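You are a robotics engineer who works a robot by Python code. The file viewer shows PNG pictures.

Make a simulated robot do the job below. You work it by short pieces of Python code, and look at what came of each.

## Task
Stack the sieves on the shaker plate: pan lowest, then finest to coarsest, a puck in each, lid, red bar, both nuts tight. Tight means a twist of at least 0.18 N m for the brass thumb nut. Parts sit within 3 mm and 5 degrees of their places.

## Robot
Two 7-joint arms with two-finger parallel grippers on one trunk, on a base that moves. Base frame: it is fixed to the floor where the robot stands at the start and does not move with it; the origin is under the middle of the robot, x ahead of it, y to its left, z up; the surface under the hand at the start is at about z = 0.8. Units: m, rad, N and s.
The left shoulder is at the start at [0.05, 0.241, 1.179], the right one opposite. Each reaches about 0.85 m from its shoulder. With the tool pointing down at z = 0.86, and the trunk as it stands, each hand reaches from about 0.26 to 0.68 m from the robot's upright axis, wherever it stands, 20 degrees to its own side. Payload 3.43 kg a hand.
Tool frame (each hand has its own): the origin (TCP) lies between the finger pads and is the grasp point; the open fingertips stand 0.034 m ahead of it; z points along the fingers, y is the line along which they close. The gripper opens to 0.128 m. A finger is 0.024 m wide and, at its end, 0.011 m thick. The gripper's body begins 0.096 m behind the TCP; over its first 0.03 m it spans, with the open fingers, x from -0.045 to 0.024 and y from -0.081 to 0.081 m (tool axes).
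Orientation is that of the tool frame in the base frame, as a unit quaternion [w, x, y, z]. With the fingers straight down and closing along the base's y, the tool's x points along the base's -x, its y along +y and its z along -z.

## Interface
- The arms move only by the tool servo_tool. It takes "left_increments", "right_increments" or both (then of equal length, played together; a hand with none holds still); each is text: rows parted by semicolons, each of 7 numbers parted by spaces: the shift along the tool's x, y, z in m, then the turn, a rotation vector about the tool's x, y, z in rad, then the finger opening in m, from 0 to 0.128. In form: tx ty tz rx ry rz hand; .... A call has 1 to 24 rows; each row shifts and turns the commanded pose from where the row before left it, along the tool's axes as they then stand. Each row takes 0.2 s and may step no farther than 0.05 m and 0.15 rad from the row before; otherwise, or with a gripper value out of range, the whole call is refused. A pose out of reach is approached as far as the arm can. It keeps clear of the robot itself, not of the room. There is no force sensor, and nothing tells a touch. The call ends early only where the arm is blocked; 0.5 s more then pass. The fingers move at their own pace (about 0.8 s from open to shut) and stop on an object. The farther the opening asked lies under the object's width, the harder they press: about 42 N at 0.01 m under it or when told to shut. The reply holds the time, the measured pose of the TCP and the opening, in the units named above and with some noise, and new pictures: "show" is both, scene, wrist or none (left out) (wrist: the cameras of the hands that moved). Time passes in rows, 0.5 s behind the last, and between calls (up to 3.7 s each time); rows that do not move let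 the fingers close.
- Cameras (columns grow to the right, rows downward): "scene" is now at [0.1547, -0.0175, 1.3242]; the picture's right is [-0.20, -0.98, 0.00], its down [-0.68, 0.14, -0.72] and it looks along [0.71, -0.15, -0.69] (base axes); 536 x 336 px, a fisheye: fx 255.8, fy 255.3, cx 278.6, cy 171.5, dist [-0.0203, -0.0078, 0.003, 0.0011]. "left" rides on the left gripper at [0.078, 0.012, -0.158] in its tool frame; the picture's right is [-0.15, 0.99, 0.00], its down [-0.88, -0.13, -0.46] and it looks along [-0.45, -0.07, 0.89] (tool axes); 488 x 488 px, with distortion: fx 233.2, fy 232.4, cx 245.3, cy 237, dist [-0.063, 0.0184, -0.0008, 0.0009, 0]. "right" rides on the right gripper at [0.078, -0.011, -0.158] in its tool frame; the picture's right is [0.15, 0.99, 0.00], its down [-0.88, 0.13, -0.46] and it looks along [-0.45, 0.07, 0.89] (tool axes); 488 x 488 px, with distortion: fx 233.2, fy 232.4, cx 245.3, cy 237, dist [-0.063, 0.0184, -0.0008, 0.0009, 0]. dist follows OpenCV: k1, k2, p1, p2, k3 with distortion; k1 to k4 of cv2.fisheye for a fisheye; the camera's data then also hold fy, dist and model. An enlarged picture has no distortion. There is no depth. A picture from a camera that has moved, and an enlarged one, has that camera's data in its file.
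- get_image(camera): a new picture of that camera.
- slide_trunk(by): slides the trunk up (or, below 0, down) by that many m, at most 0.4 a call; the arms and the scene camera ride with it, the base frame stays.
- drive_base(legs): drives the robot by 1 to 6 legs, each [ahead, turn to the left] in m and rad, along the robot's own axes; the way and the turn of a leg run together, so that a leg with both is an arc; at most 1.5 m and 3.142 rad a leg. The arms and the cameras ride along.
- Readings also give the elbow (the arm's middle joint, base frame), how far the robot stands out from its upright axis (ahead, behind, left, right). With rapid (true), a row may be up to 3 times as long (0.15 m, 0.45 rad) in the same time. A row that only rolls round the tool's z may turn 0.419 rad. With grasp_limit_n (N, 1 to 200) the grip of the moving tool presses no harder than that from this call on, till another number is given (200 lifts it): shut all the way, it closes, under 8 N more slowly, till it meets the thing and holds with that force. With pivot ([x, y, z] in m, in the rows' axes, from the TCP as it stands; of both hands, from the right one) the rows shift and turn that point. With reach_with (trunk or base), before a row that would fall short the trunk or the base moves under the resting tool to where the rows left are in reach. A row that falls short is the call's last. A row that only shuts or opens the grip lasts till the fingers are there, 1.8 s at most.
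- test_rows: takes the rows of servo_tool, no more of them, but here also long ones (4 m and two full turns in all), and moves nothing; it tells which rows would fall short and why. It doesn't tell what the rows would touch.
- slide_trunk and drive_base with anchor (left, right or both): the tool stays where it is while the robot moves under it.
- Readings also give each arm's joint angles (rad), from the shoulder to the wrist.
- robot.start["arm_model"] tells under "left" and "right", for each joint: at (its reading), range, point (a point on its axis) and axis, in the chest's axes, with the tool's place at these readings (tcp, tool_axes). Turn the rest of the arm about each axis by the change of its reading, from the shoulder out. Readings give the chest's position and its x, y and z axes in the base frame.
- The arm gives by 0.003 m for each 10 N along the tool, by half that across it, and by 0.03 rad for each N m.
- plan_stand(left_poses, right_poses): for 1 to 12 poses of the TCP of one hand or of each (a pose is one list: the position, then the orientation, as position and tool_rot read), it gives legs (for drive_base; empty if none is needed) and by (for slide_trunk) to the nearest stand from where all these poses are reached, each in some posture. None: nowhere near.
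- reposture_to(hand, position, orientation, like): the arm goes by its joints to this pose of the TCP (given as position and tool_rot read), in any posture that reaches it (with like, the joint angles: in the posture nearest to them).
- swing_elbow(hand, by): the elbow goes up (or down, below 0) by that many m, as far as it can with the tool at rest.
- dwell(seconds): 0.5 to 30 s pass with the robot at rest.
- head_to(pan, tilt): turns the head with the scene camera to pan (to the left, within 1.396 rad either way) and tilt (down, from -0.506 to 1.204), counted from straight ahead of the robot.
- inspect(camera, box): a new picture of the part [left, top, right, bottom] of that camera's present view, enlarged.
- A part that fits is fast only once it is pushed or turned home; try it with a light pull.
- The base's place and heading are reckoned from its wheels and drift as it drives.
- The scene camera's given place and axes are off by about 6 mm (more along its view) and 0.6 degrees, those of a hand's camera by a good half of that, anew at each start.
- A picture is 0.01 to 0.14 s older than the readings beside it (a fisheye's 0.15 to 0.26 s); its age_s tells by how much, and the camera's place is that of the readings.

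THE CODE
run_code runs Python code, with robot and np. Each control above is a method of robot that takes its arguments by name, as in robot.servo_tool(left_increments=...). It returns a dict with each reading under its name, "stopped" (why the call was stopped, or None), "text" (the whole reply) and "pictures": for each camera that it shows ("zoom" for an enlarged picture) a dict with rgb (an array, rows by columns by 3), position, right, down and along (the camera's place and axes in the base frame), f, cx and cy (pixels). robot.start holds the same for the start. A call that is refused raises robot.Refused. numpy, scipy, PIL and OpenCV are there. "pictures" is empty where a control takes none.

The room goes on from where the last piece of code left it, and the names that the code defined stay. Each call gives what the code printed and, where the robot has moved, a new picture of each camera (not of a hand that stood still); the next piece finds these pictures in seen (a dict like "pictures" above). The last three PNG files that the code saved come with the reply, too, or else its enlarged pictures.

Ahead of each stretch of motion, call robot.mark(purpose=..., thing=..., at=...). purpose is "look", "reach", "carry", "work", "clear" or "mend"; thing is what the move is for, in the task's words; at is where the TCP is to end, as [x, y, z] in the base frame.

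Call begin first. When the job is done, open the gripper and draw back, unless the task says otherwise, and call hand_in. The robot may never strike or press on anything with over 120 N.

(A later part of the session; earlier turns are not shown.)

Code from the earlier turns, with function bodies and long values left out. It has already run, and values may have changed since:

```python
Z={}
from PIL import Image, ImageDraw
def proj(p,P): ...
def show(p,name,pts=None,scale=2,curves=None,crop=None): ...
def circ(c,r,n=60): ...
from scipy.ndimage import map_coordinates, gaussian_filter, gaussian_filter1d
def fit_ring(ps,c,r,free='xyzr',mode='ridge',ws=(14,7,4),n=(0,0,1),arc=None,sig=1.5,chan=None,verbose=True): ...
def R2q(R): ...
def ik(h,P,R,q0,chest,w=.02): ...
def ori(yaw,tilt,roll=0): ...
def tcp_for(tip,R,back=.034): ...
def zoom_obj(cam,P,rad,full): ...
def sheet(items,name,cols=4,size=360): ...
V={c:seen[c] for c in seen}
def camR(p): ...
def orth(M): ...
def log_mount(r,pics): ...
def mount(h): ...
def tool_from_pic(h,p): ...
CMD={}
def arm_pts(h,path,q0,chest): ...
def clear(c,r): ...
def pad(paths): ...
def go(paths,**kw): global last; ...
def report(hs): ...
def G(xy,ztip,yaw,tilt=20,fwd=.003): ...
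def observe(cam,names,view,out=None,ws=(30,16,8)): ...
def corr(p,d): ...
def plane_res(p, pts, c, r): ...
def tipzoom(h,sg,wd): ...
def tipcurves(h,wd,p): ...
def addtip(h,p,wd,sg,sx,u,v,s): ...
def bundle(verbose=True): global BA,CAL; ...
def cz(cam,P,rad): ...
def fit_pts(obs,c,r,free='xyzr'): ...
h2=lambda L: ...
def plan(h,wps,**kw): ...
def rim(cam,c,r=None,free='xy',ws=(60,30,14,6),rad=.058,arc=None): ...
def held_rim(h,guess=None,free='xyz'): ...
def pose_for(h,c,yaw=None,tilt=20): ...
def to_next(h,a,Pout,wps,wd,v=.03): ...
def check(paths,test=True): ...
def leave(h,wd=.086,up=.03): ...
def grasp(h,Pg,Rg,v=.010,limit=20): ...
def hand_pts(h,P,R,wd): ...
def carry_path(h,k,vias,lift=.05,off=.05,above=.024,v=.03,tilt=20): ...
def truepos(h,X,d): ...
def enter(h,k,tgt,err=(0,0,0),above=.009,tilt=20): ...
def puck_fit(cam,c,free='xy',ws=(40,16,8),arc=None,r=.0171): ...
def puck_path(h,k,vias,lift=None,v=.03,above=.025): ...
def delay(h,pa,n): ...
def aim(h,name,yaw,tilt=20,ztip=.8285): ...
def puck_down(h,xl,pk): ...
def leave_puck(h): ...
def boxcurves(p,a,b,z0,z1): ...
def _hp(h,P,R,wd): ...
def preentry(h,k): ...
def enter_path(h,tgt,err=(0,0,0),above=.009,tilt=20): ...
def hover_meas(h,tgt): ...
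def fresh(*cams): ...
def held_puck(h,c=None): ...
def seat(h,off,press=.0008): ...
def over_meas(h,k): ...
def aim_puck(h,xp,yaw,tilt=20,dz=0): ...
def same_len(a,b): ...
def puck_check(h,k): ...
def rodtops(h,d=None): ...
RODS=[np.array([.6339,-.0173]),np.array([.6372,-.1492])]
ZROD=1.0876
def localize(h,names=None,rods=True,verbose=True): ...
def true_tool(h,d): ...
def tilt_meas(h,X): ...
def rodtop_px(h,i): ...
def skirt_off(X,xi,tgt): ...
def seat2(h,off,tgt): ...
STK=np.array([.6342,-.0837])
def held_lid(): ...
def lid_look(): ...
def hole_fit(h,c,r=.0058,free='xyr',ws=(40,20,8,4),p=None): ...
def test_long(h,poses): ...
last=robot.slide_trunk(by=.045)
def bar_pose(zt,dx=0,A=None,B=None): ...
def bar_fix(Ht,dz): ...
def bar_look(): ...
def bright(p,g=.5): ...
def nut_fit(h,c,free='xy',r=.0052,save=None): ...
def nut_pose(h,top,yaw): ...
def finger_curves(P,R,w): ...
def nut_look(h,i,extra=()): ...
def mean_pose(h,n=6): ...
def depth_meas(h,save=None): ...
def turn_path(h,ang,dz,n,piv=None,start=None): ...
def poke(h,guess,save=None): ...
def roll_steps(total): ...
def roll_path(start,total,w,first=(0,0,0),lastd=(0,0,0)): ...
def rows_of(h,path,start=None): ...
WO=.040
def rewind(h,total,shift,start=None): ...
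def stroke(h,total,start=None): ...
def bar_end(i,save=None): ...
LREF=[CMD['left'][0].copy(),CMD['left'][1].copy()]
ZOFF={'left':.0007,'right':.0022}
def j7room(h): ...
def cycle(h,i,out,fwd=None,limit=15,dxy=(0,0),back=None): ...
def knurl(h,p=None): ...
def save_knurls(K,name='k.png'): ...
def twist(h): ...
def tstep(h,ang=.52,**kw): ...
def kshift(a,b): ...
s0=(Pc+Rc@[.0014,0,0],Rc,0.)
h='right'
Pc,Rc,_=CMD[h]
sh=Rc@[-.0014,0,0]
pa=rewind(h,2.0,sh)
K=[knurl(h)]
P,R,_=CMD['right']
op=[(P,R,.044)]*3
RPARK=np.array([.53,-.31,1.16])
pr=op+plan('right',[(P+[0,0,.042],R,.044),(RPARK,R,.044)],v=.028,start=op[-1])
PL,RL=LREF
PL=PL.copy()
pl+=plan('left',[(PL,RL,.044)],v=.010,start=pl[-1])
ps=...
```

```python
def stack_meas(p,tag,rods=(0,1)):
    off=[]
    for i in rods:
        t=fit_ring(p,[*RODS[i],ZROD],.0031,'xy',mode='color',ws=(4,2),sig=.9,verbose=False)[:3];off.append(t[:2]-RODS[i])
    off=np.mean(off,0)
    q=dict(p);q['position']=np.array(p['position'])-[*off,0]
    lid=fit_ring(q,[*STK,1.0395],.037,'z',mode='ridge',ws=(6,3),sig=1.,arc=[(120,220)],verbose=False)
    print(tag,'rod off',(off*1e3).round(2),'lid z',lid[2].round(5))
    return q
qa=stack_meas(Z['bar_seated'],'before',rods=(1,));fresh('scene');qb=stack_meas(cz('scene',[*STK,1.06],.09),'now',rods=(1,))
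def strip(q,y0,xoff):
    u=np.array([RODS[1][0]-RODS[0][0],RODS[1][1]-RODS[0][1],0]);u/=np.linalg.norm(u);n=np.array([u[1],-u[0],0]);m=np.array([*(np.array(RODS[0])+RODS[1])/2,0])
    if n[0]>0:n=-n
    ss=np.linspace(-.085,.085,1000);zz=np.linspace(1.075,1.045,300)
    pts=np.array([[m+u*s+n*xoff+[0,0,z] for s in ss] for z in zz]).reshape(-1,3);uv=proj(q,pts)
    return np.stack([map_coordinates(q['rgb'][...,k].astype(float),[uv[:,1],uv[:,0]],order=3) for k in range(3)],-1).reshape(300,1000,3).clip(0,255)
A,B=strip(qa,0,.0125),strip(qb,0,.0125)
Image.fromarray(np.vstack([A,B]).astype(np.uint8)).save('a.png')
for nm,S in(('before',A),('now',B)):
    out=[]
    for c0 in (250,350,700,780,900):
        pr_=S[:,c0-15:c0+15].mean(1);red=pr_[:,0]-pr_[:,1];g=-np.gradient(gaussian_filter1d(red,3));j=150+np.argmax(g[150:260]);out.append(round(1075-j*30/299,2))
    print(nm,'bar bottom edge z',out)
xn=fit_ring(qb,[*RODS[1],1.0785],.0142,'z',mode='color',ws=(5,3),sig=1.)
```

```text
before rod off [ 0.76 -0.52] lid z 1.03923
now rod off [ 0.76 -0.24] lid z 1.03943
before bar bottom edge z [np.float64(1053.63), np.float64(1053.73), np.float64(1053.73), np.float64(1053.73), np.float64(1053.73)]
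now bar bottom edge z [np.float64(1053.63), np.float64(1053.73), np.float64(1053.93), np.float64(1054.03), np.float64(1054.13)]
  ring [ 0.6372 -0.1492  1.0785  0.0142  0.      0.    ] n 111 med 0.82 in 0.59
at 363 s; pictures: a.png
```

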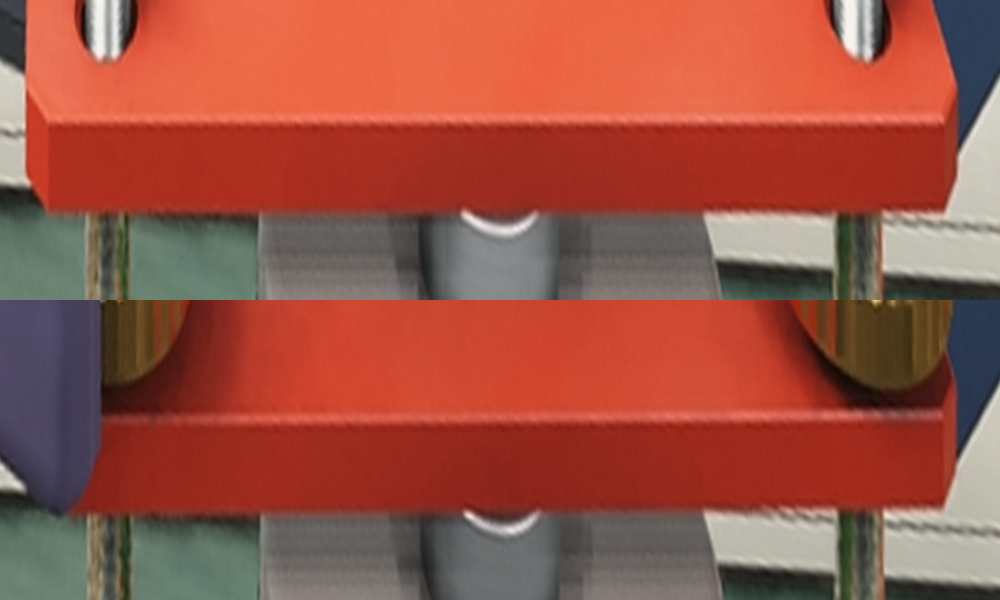

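```python
h='left';Pc,Rc,_=CMD[h]
pa=roll_path((Pc,Rc,WO),-.66,.044,first=(0,0,-.0006));pa.append((pa[-1][0],pa[-1][1],0.))
robot.mark(purpose='work',thing='left brass thumb nut',at=[float(x) for x in pa[-1][0]])
go({h:pa},grasp_limit_n=42);fresh(h);twist(h);K=[knurl(h)];poke(h,.0083)
a=tstep(h,.52);print('  knurl shift deg',kshift(K[-2],K[-1]))
save_knurls(K)
def bar_line(tag):
    fresh('scene');q=stack_meas(cz('scene',[*STK,1.06],.09),tag,rods=(1,));S=strip(q,0,.0125);out=[]
    for c0 in (250,350,700,780,900):
        pr_=S[:,c0-15:c0+15].mean(1);red=pr_[:,0]-pr_[:,1];g=-np.gradient(gaussian_filter1d(red,3));j=150+np.argmax(g[150:260]);out.append(float(round(1075-j*30/299,2)))
    print('  bar bottom edge z',out);show(q,'a.png')
bar_line('now')
```

```text
left t 364.3 P [ 0.6347 -0.0184  1.1034] err mm [-0.3 -0.9 -0.4] rot deg [-0.19 -0.14  0.06] w 0.0282 q [ 1.86  0.05 -1.63  1.12  1.86 -1.65  2.75]
chest [0.1289, -0.0021, 1.2224] [0.1312, -0.0009, 0.005]
  lag deg: joints 0.09 pose 0.22 cam 0.06
  rod stands out 8.21 mm; nut in tool [-1.58  0.1  27.2 ]
left t 365.5 P [ 0.6357 -0.0182  1.106 ] err mm [ 0.6 -0.7  2.4] rot deg [ 0.04 -0.02  0.25] w 0.0282 q [ 1.84  0.05 -1.6   1.12  1.82 -1.67  2.24]
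chest [0.1288, 0.0001, 1.2264] [0.1312, -0.0009, 0.005]
  lag deg: joints 0.06 pose 0.18 cam 0.25
  rod stands out 8.41 mm; nut in tool [-1.54  0.09 27.2 ]
  knurl shift deg 0.125
now rod off [ 1.33 -0.59] lid z 1.03941
  bar bottom edge z [1053.53, 1053.63, 1053.73, 1053.83, 1053.83]
at 366 s; pictures: scene, left, b.png, k.png, a.png
```

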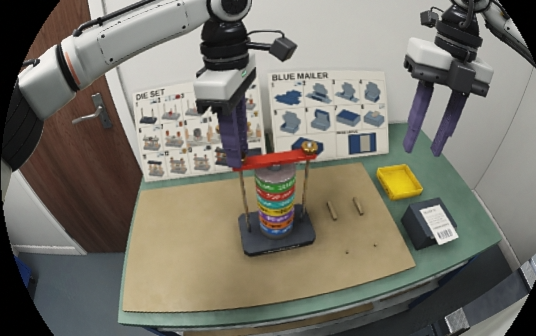

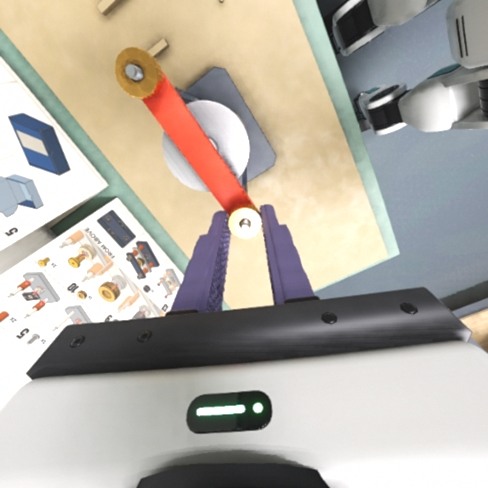

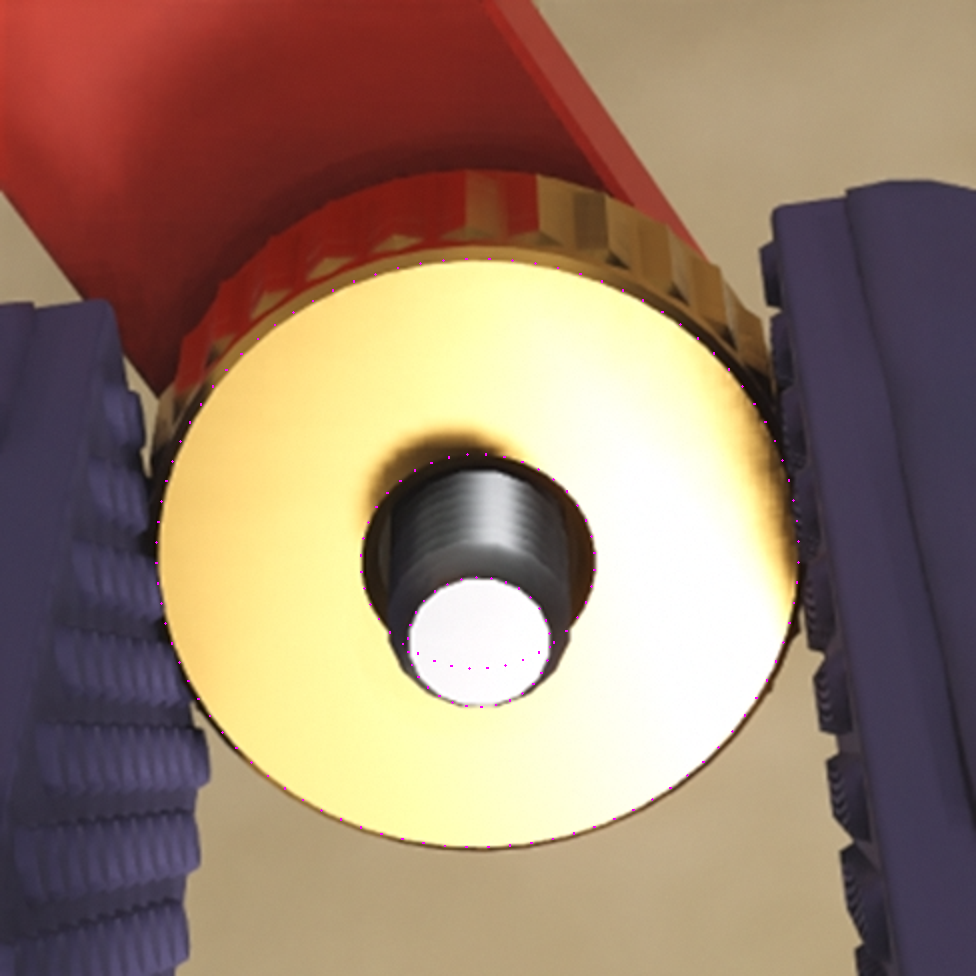

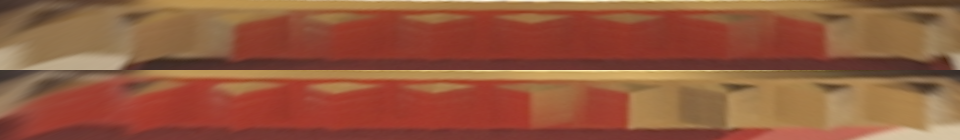

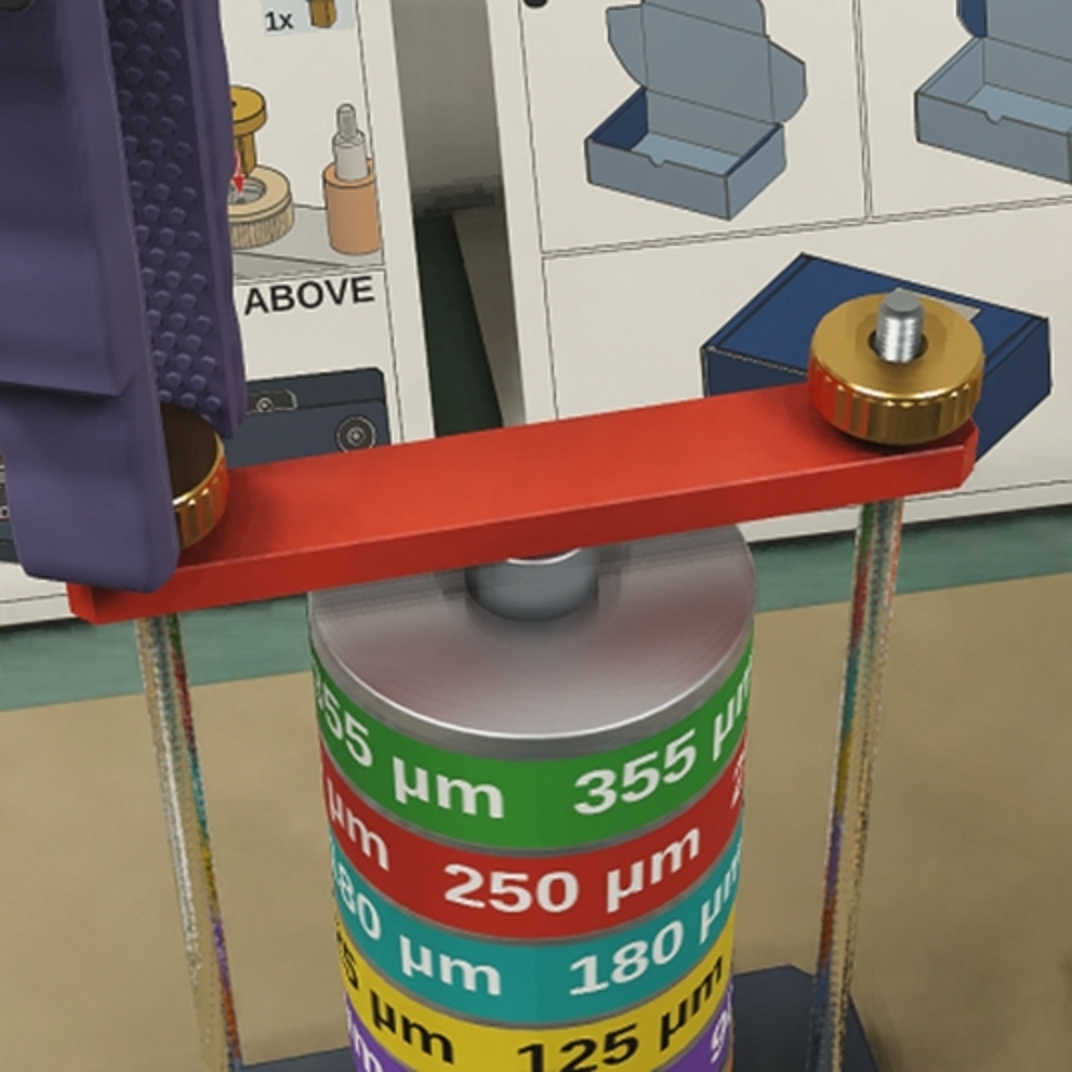

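```python
h='left';K=K[-1:]
go({h:stroke(h,2.62)});fresh(h);twist(h);K.append(knurl(h));poke(h,.0089,'b.png');print('  knurl shift deg',kshift(K[-2],K[-1]))
bar_line('now');save_knurls(K)
```

```text
left t 367.5 P [ 0.6335 -0.0178  1.1054] err mm [-1.6 -0.3  2.3] rot deg [ 0.17 -0.11  0.38] w 0.0279 q [ 1.77  0.05 -1.48  1.13  1.72 -1.74 -0.36]
chest [0.129, -0.0004, 1.2227] [0.1313, -0.0009, 0.005]
  lag deg: joints 0.13 pose 0.29 cam 0.38
  rod stands out 9.01 mm; nut in tool [-1.29  0.09 27.2 ]
  knurl shift deg -1.875
now rod off [-0.11  0.02] lid z 1.03981
  bar bottom edge z [1053.63, 1053.73, 1054.03, 1054.13, 1054.23]
at 367 s; pictures: scene, left, b.png, a.png, k.png
```

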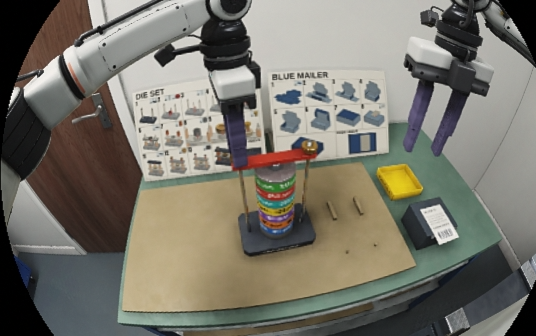

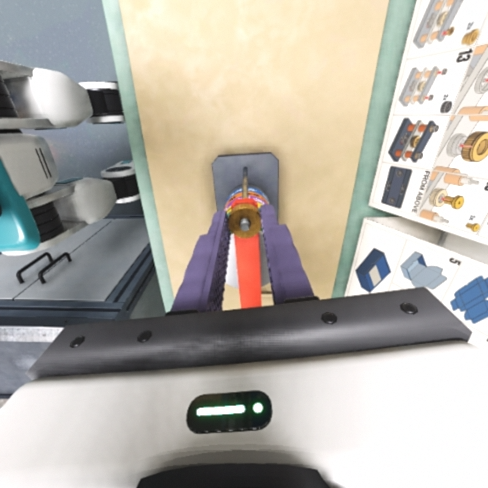

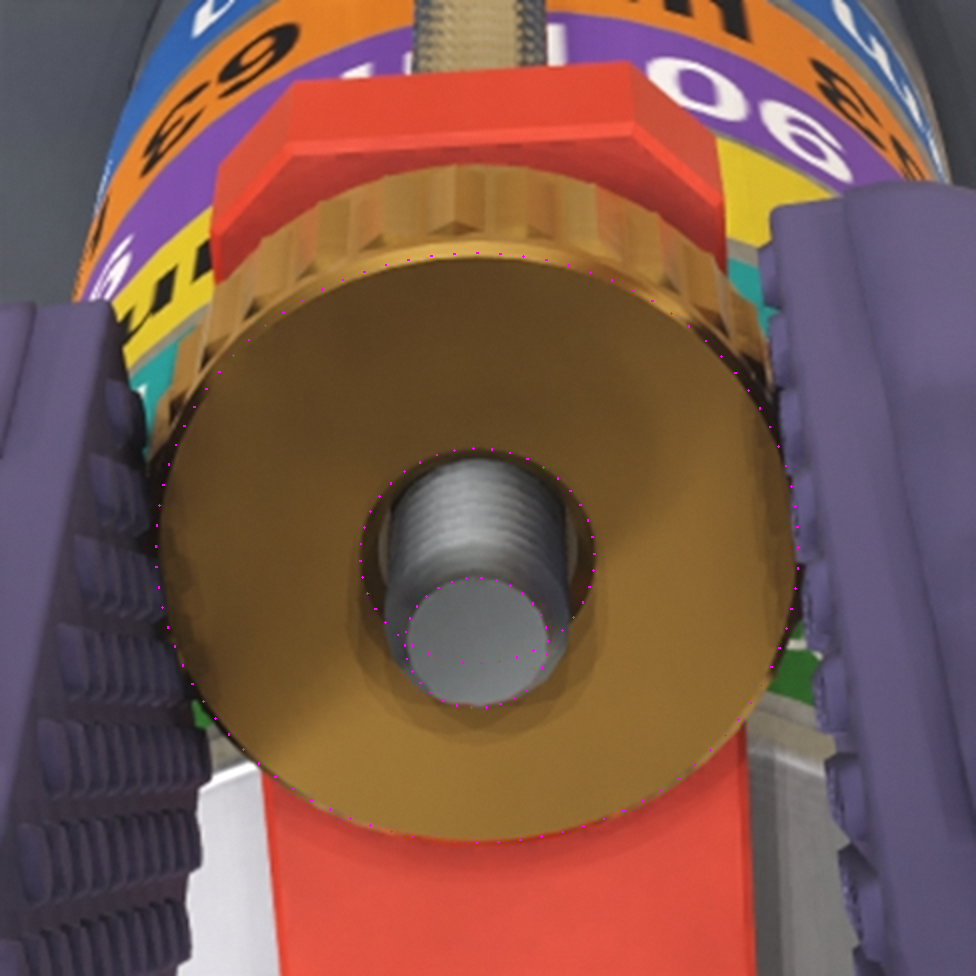

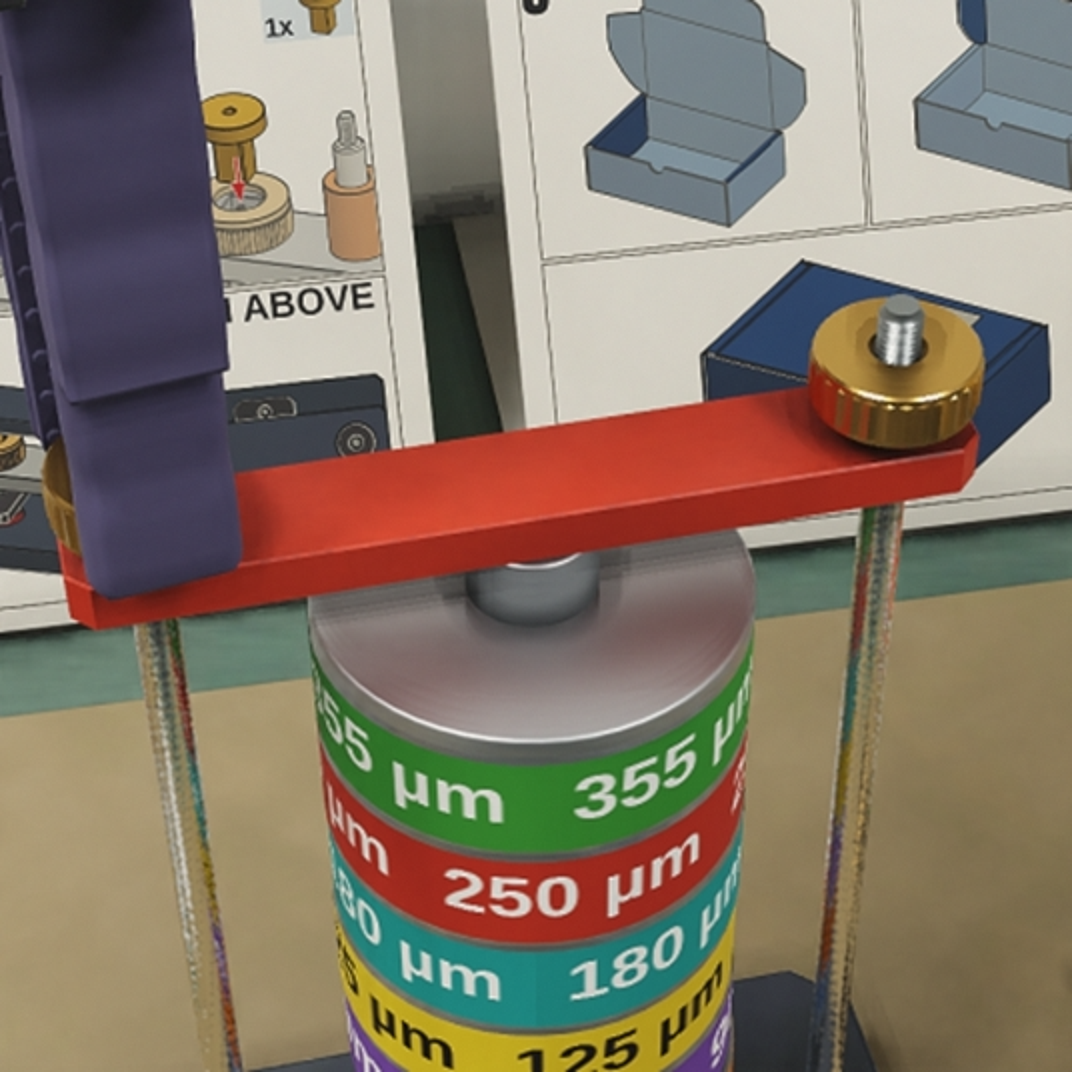

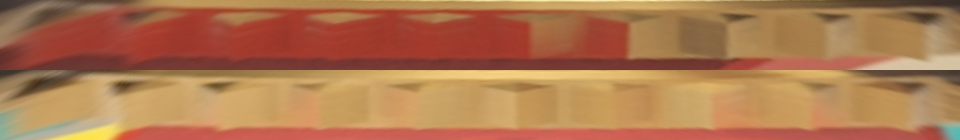

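```python
h='left';K=K[-1:]
for k in range(4):
    a=tstep(h,.52);s=kshift(K[-2],K[-1]);print('  knurl shift deg',s)
    if abs(s)>2.5: break
bar_line('now');save_knurls(K)
```

```text
left t 368.6 P [ 0.6338 -0.0179  1.1054] err mm [-1.3 -0.5  2.4] rot deg [ 0.04 -0.22  0.35] w 0.0279 q [ 1.75  0.04 -1.45  1.13  1.68 -1.77 -0.88]
chest [0.129, -0.0003, 1.2227] [0.1313, -0.0009, 0.005]
  lag deg: joints 0.18 pose 0.34 cam 0.35
  rod stands out 8.86 mm; nut in tool [-1.63  0.12 27.2 ]
  knurl shift deg 6.25
now rod off [ 0.9  -0.24] lid z 1.0395
  bar bottom edge z [1053.43, 1053.53, 1053.83, 1053.93, 1054.03]
at 369 s; pictures: scene, left, b.png, a.png, k.png
```

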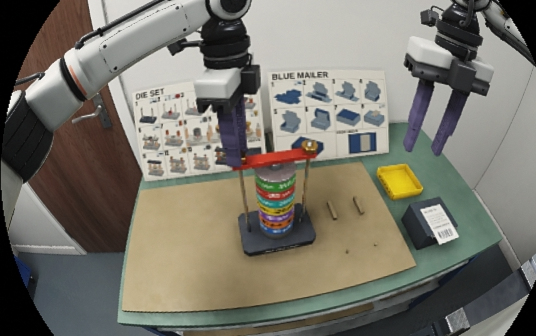

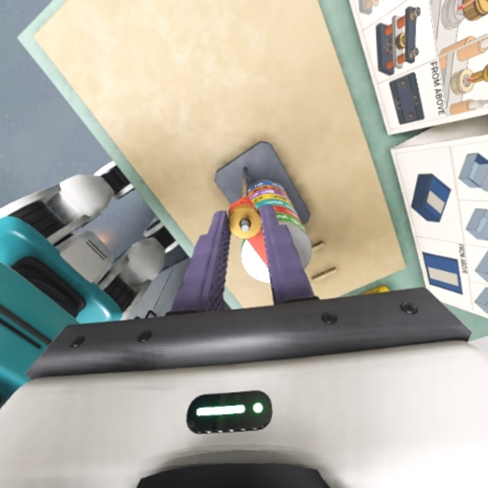

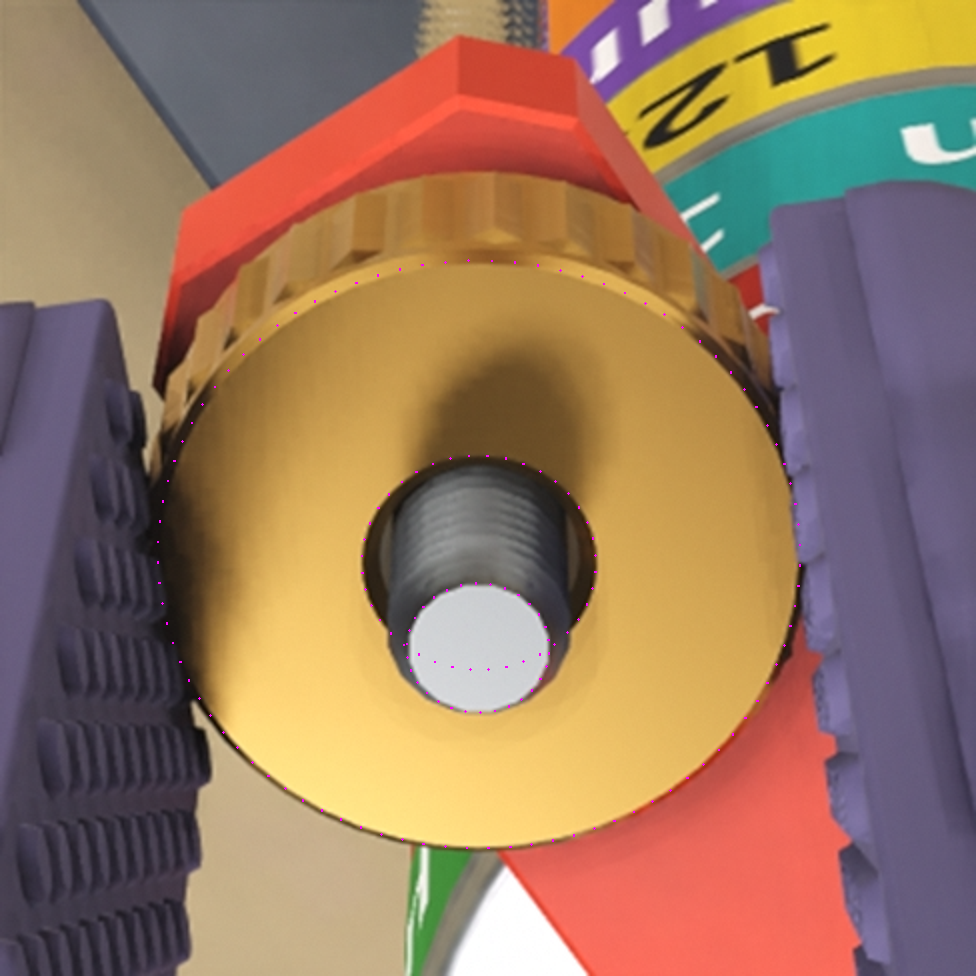

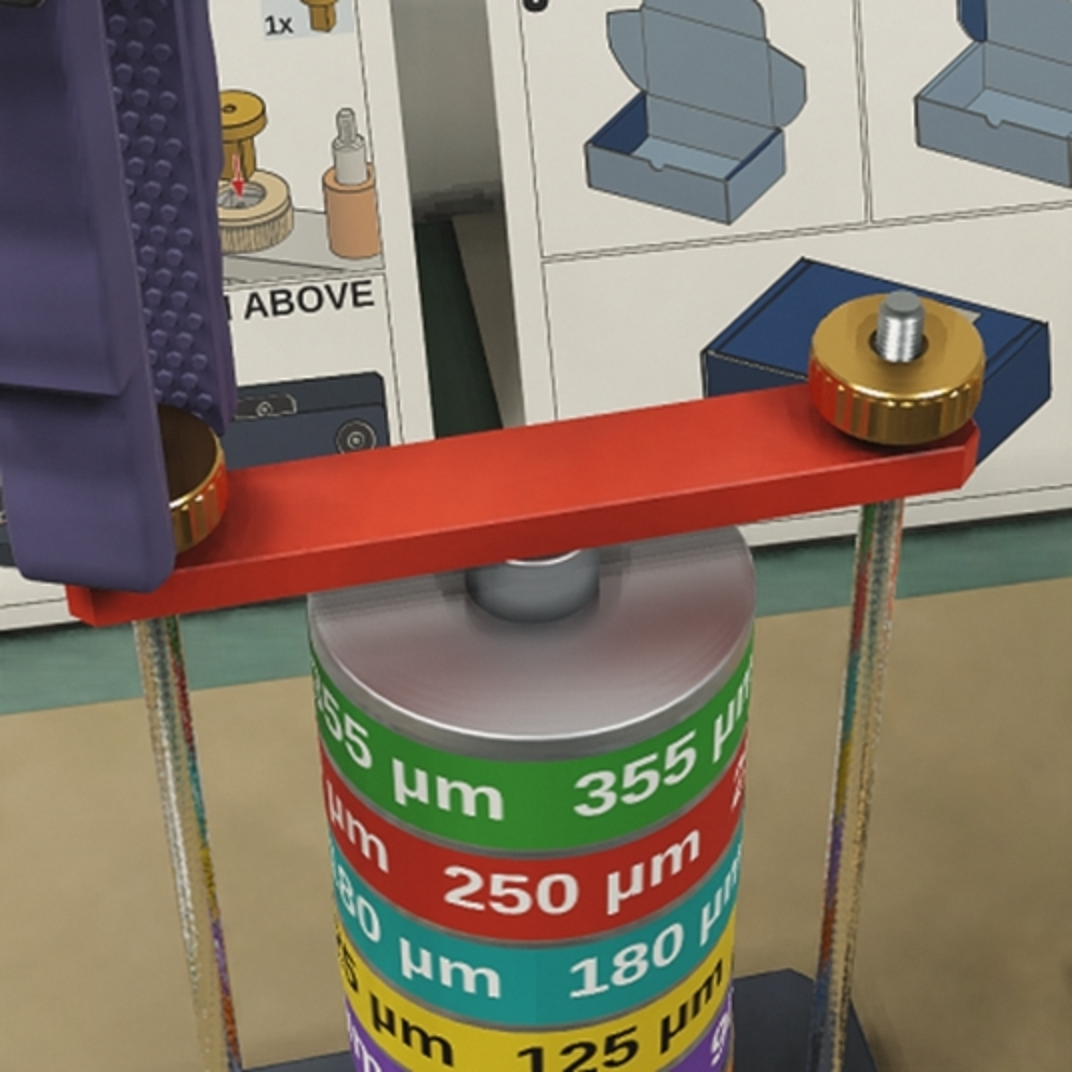

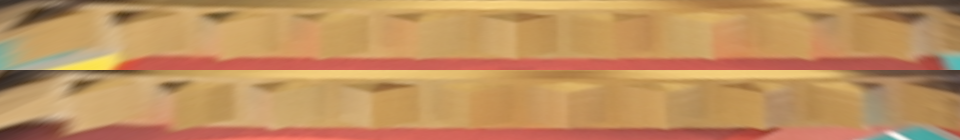

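```python
P,R,_=CMD['left']
op=[(P,R,.046)]*4
LEND=np.array([.53,.20,1.16])
pl=op+plan('left',[(P+[0,0,.045],R,.046),(LEND,R,.046)],v=.028,start=op[-1])
if check({'left':pl}):
    robot.mark(purpose='clear',thing='left brass thumb nut',at=[float(x) for x in LEND])
    go({'left':pl})
    bar_line('end')
    ps=cz('scene',[*STK,.95],.15);show(ps,'b.png')
    fresh('left','right')
    pl_=cz('left',[*STK,.96],.15);show(pl_,'c.png')
```

```text
left 16 rows; rods mm [17, 17, 17, 17, 17, 22, 23, 31, 51, 74, 99, 125, 151, 177, 198, 208] stack 142 q [ 1.81  0.79 -1.29  1.87  1.88 -1.94 -0.82] ikerr 0.0
hand-hand 0.166 0
every row is in reach
left t 372.4 P [0.53   0.2027 1.1629] err mm [0.  2.7 2.9] rot deg [ 0.08 -0.42 -0.19] w 0.0458 q [ 1.95  0.81 -1.47  1.87  1.94 -1.84 -0.87]
chest [0.1279, -0.0001, 1.2246] [0.1313, -0.0009, 0.005]
end rod off [ 0.71 -0.15] lid z 1.0396
  bar bottom edge z [1053.53, 1053.73, 1053.93, 1054.03, 1054.13]
at 372 s; pictures: scene, left, a.png, b.png, c.png
```

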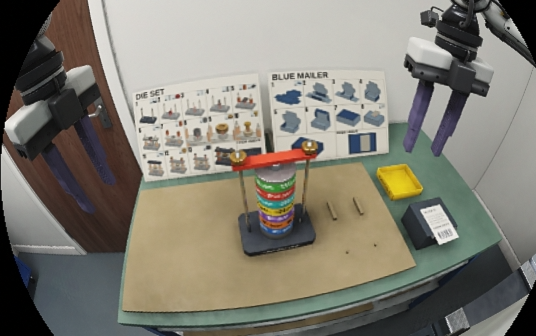

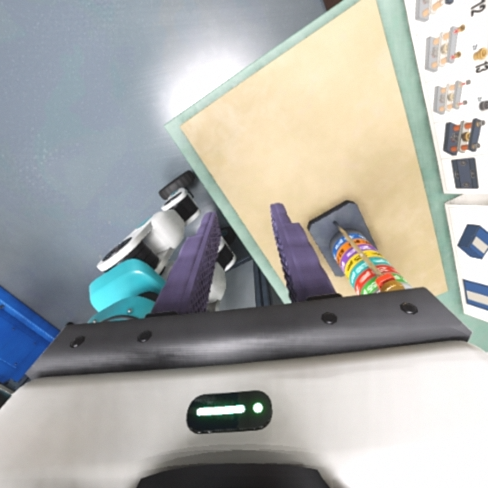

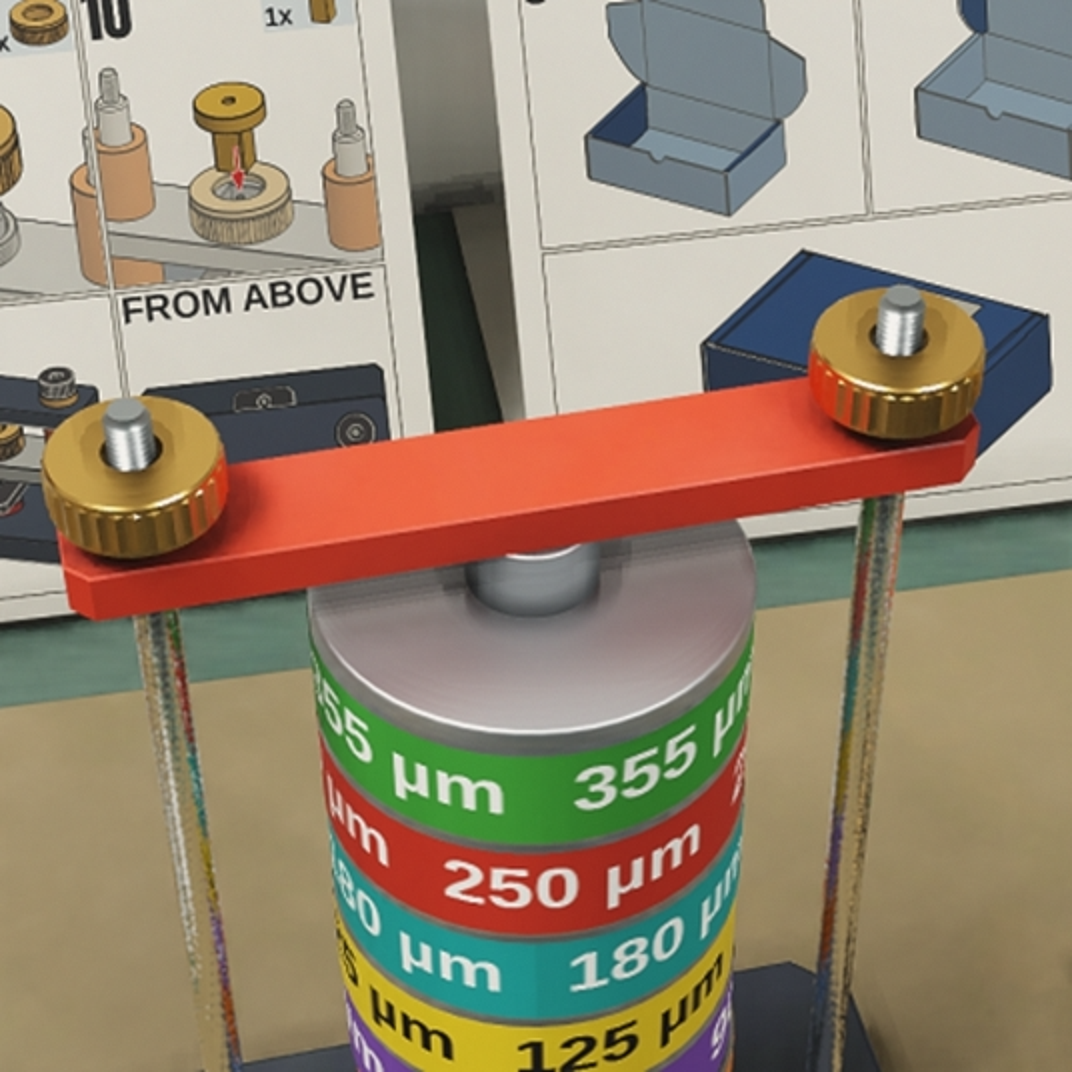

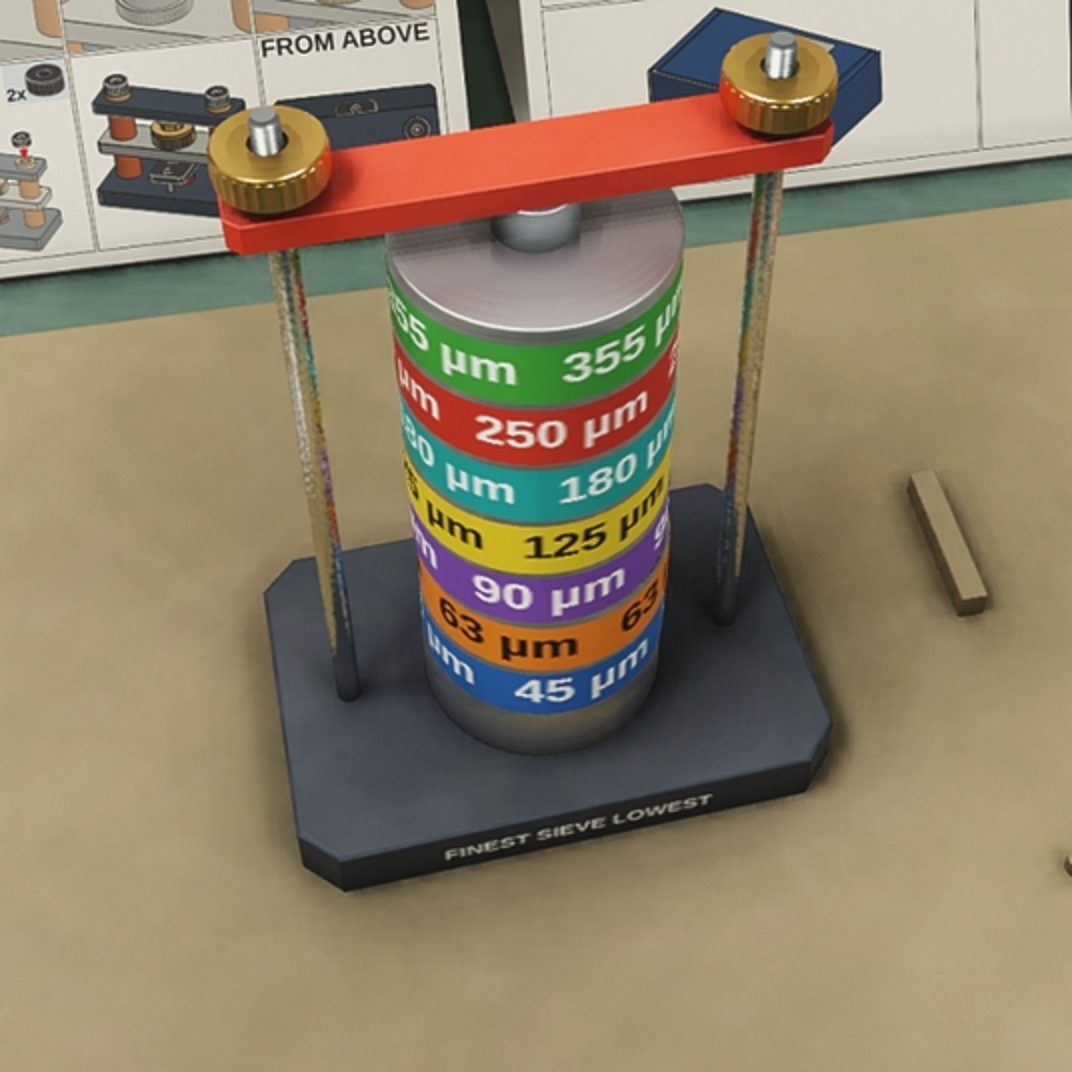

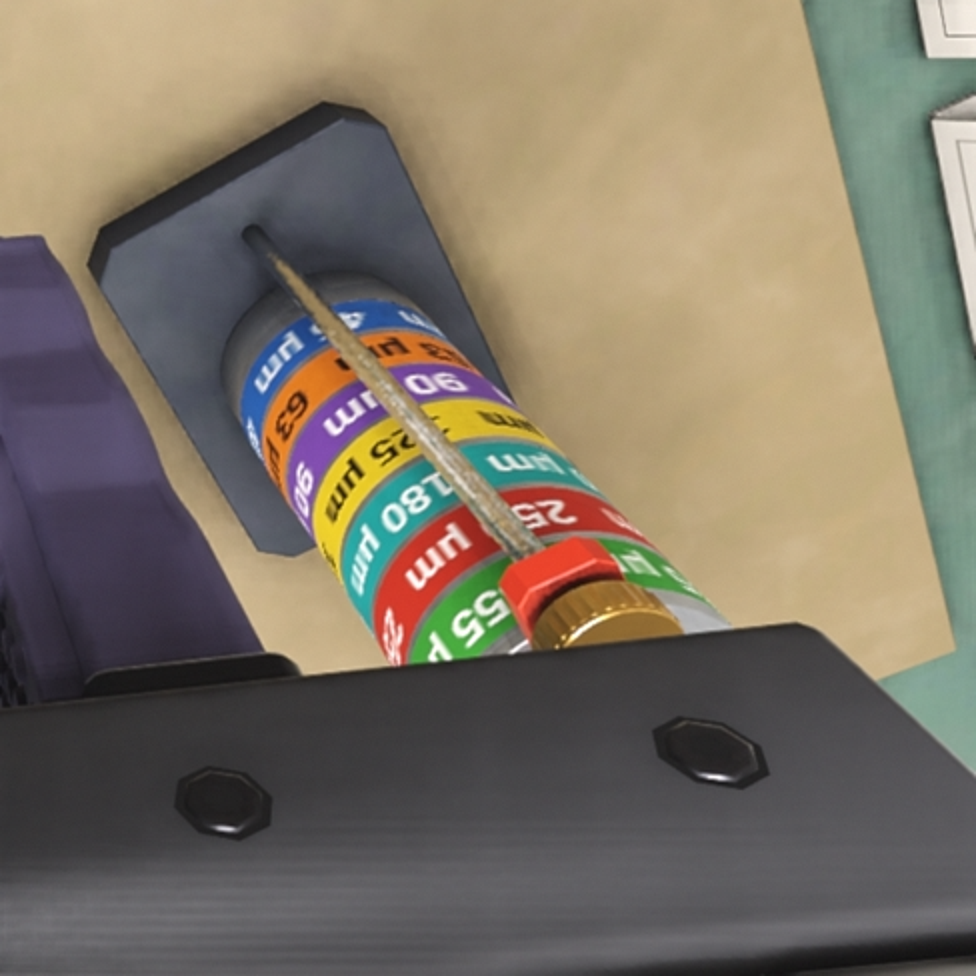

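```python
fresh('scene','right')
q=stack_meas(cz('scene',[*STK,1.06],.09),'end',rods=(0,1))
for i in (0,1):
    p=cz('scene',[*RODS[i],1.072],.02)
    t=fit_ring(p,[*RODS[i],ZROD],.0031,'xy',mode='color',ws=(4,2),sig=.9,verbose=False)
    x=fit_ring(p,[*t[:2],1.0785],.0142,'z',mode='color',ws=(5,3),sig=1.,verbose=False);print('nut',i,'rod stands out mm',round((ZROD-x[2])*1e3,2))
    Z['end%d'%i]=p
Image.fromarray(np.hstack([Z['nutR_after']['rgb'][180:360,170:360],Z['end1']['rgb'][180:360,170:360]])).resize((1140,540),Image.BICUBIC).save('a.png')
d=localize('right');pr_=corr(cz('right',[*STK,1.04],.05),d)
lid=fit_ring([pr_],[*STK,1.0395],.037,'xy',mode='color',ws=(8,4),sig=1.2)
mid=(np.array(RODS[0])+RODS[1])/2;print('lid centre off the rods midpoint mm',((lid[:2]-mid)*1e3).round(1))
show(pr_,'b.png',curves=[circ(lid[:3],.037,120)])
print(last['left_width'],last['right_width'])
```

```text
end rod off [ 0.64 -0.08] lid z 1.03963
nut 0 rod stands out mm 8.93
nut 1 rod stands out mm 9.0
  localized on [] [1] [ 1.  -0.7  0.4] [0.03 0.09 0.08] rms 0.47 rod res [-0.   0.1]
  ring [ 0.6328 -0.0831  1.0395  0.037   0.      0.    ] n 76 med 0.68 in 0.63
lid centre off the rods midpoint mm [-2.7  0.2]
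0.0458 0.0439
at 372 s; pictures: a.png, b.png
```

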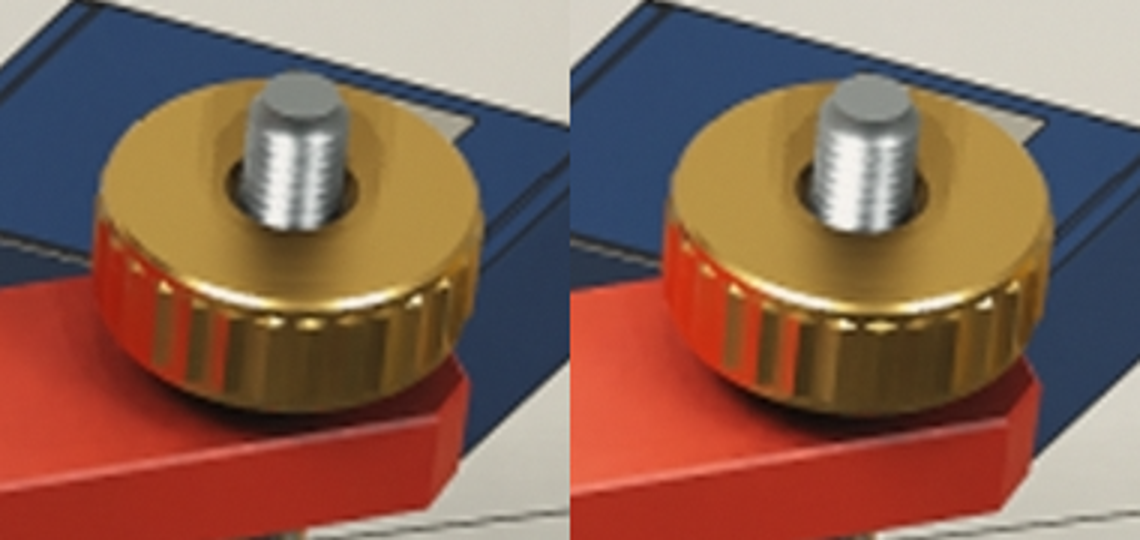

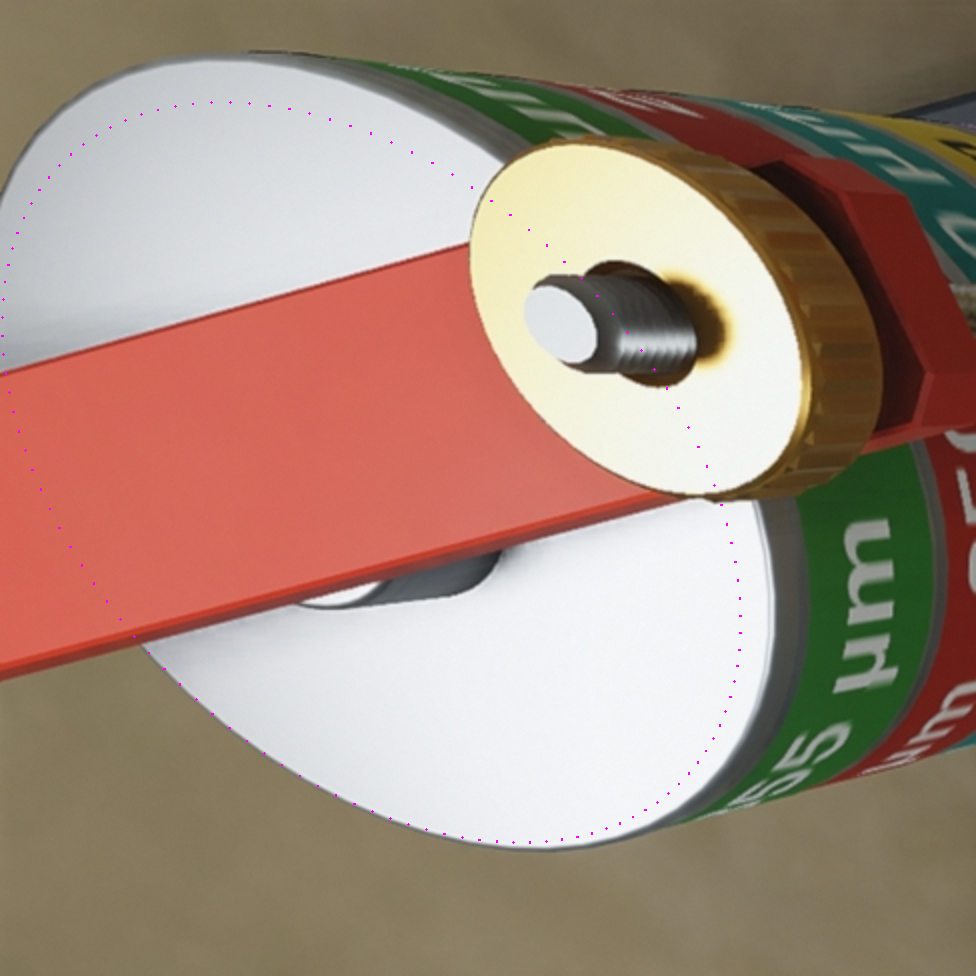

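```python
pr_=corr(cz('right',[*STK,1.04],.06),d)
lid=fit_ring([pr_],[.6348,-.0837,1.0395],.0395,'xyr',mode='down',ws=(8,4,3),sig=1.0)
print('lid centre off the rods midpoint mm',((lid[:2]-mid)*1e3).round(1),'r',lid[3].round(4))
show(pr_,'b.png',curves=[circ(lid[:3],lid[3],120)])
ps=cz('scene',[*STK,.84],.085)
show(bright(ps,.6),'a.png',curves=[circ([*mid,.8285],.040,120)]+[circ([*r,.8285],.004,30) for r in RODS])
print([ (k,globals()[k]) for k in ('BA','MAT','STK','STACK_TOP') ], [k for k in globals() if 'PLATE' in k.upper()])
```

```text
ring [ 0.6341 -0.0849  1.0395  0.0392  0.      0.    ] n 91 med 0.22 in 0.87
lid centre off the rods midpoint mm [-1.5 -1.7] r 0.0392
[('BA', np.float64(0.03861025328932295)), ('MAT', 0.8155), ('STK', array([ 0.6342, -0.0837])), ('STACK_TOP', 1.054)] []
at 372 s; pictures: b.png, a.png
```

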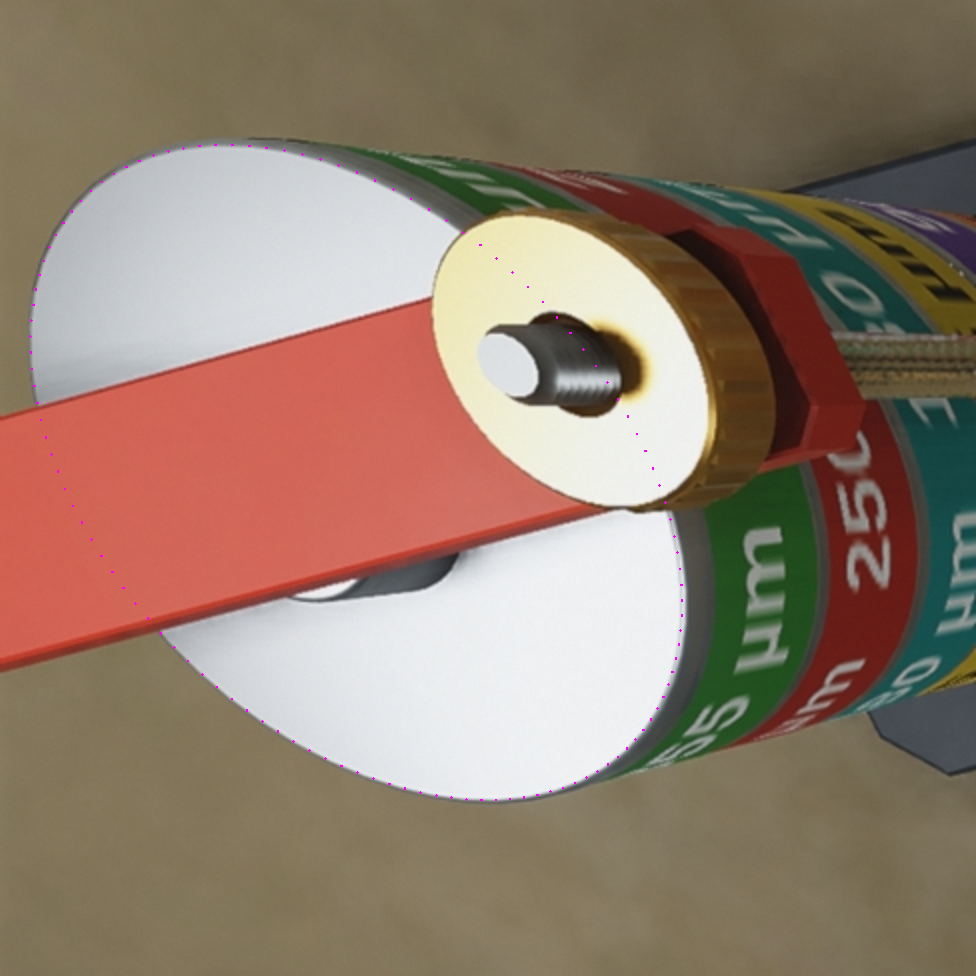

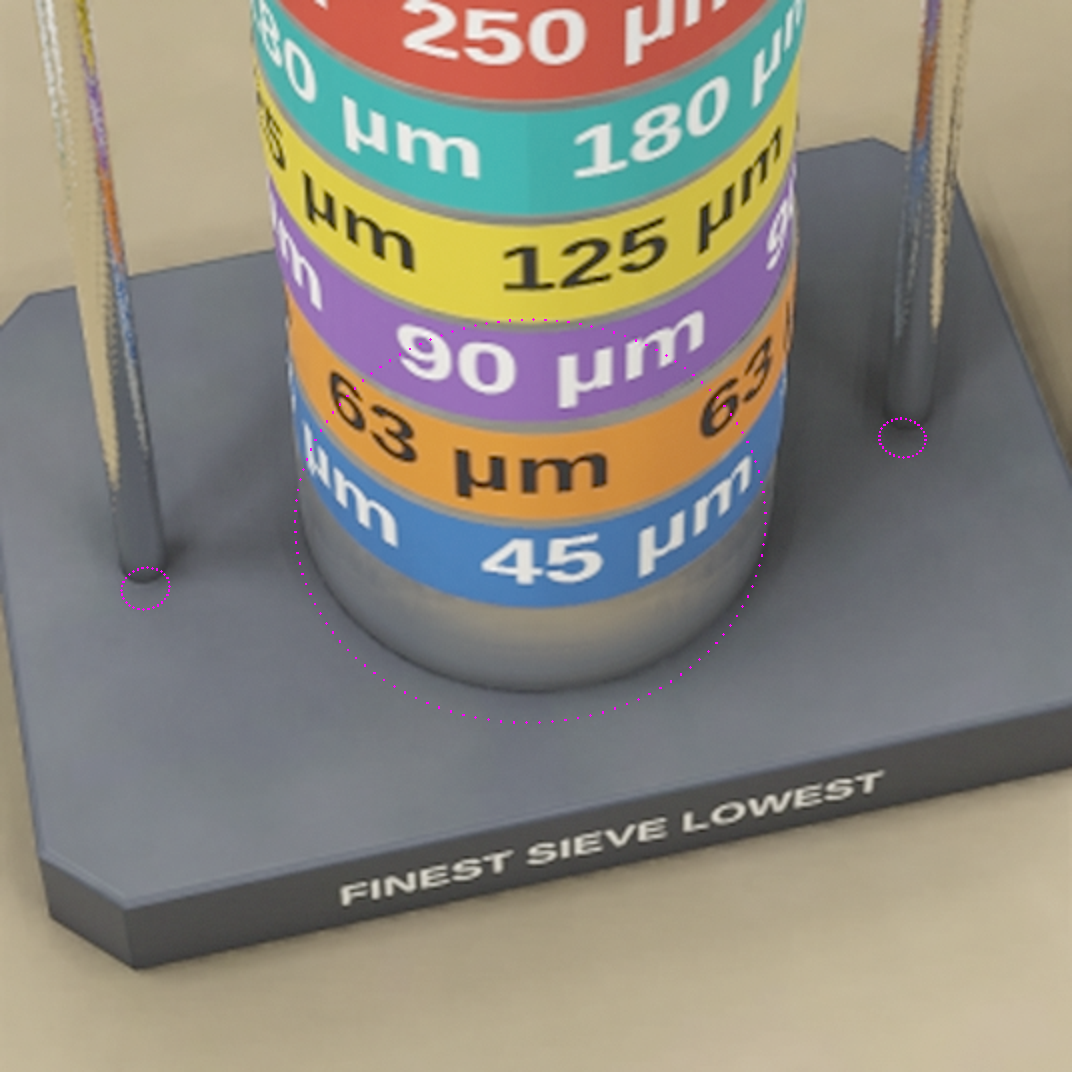

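Request:
hand_in()

```text
Handed in.
```

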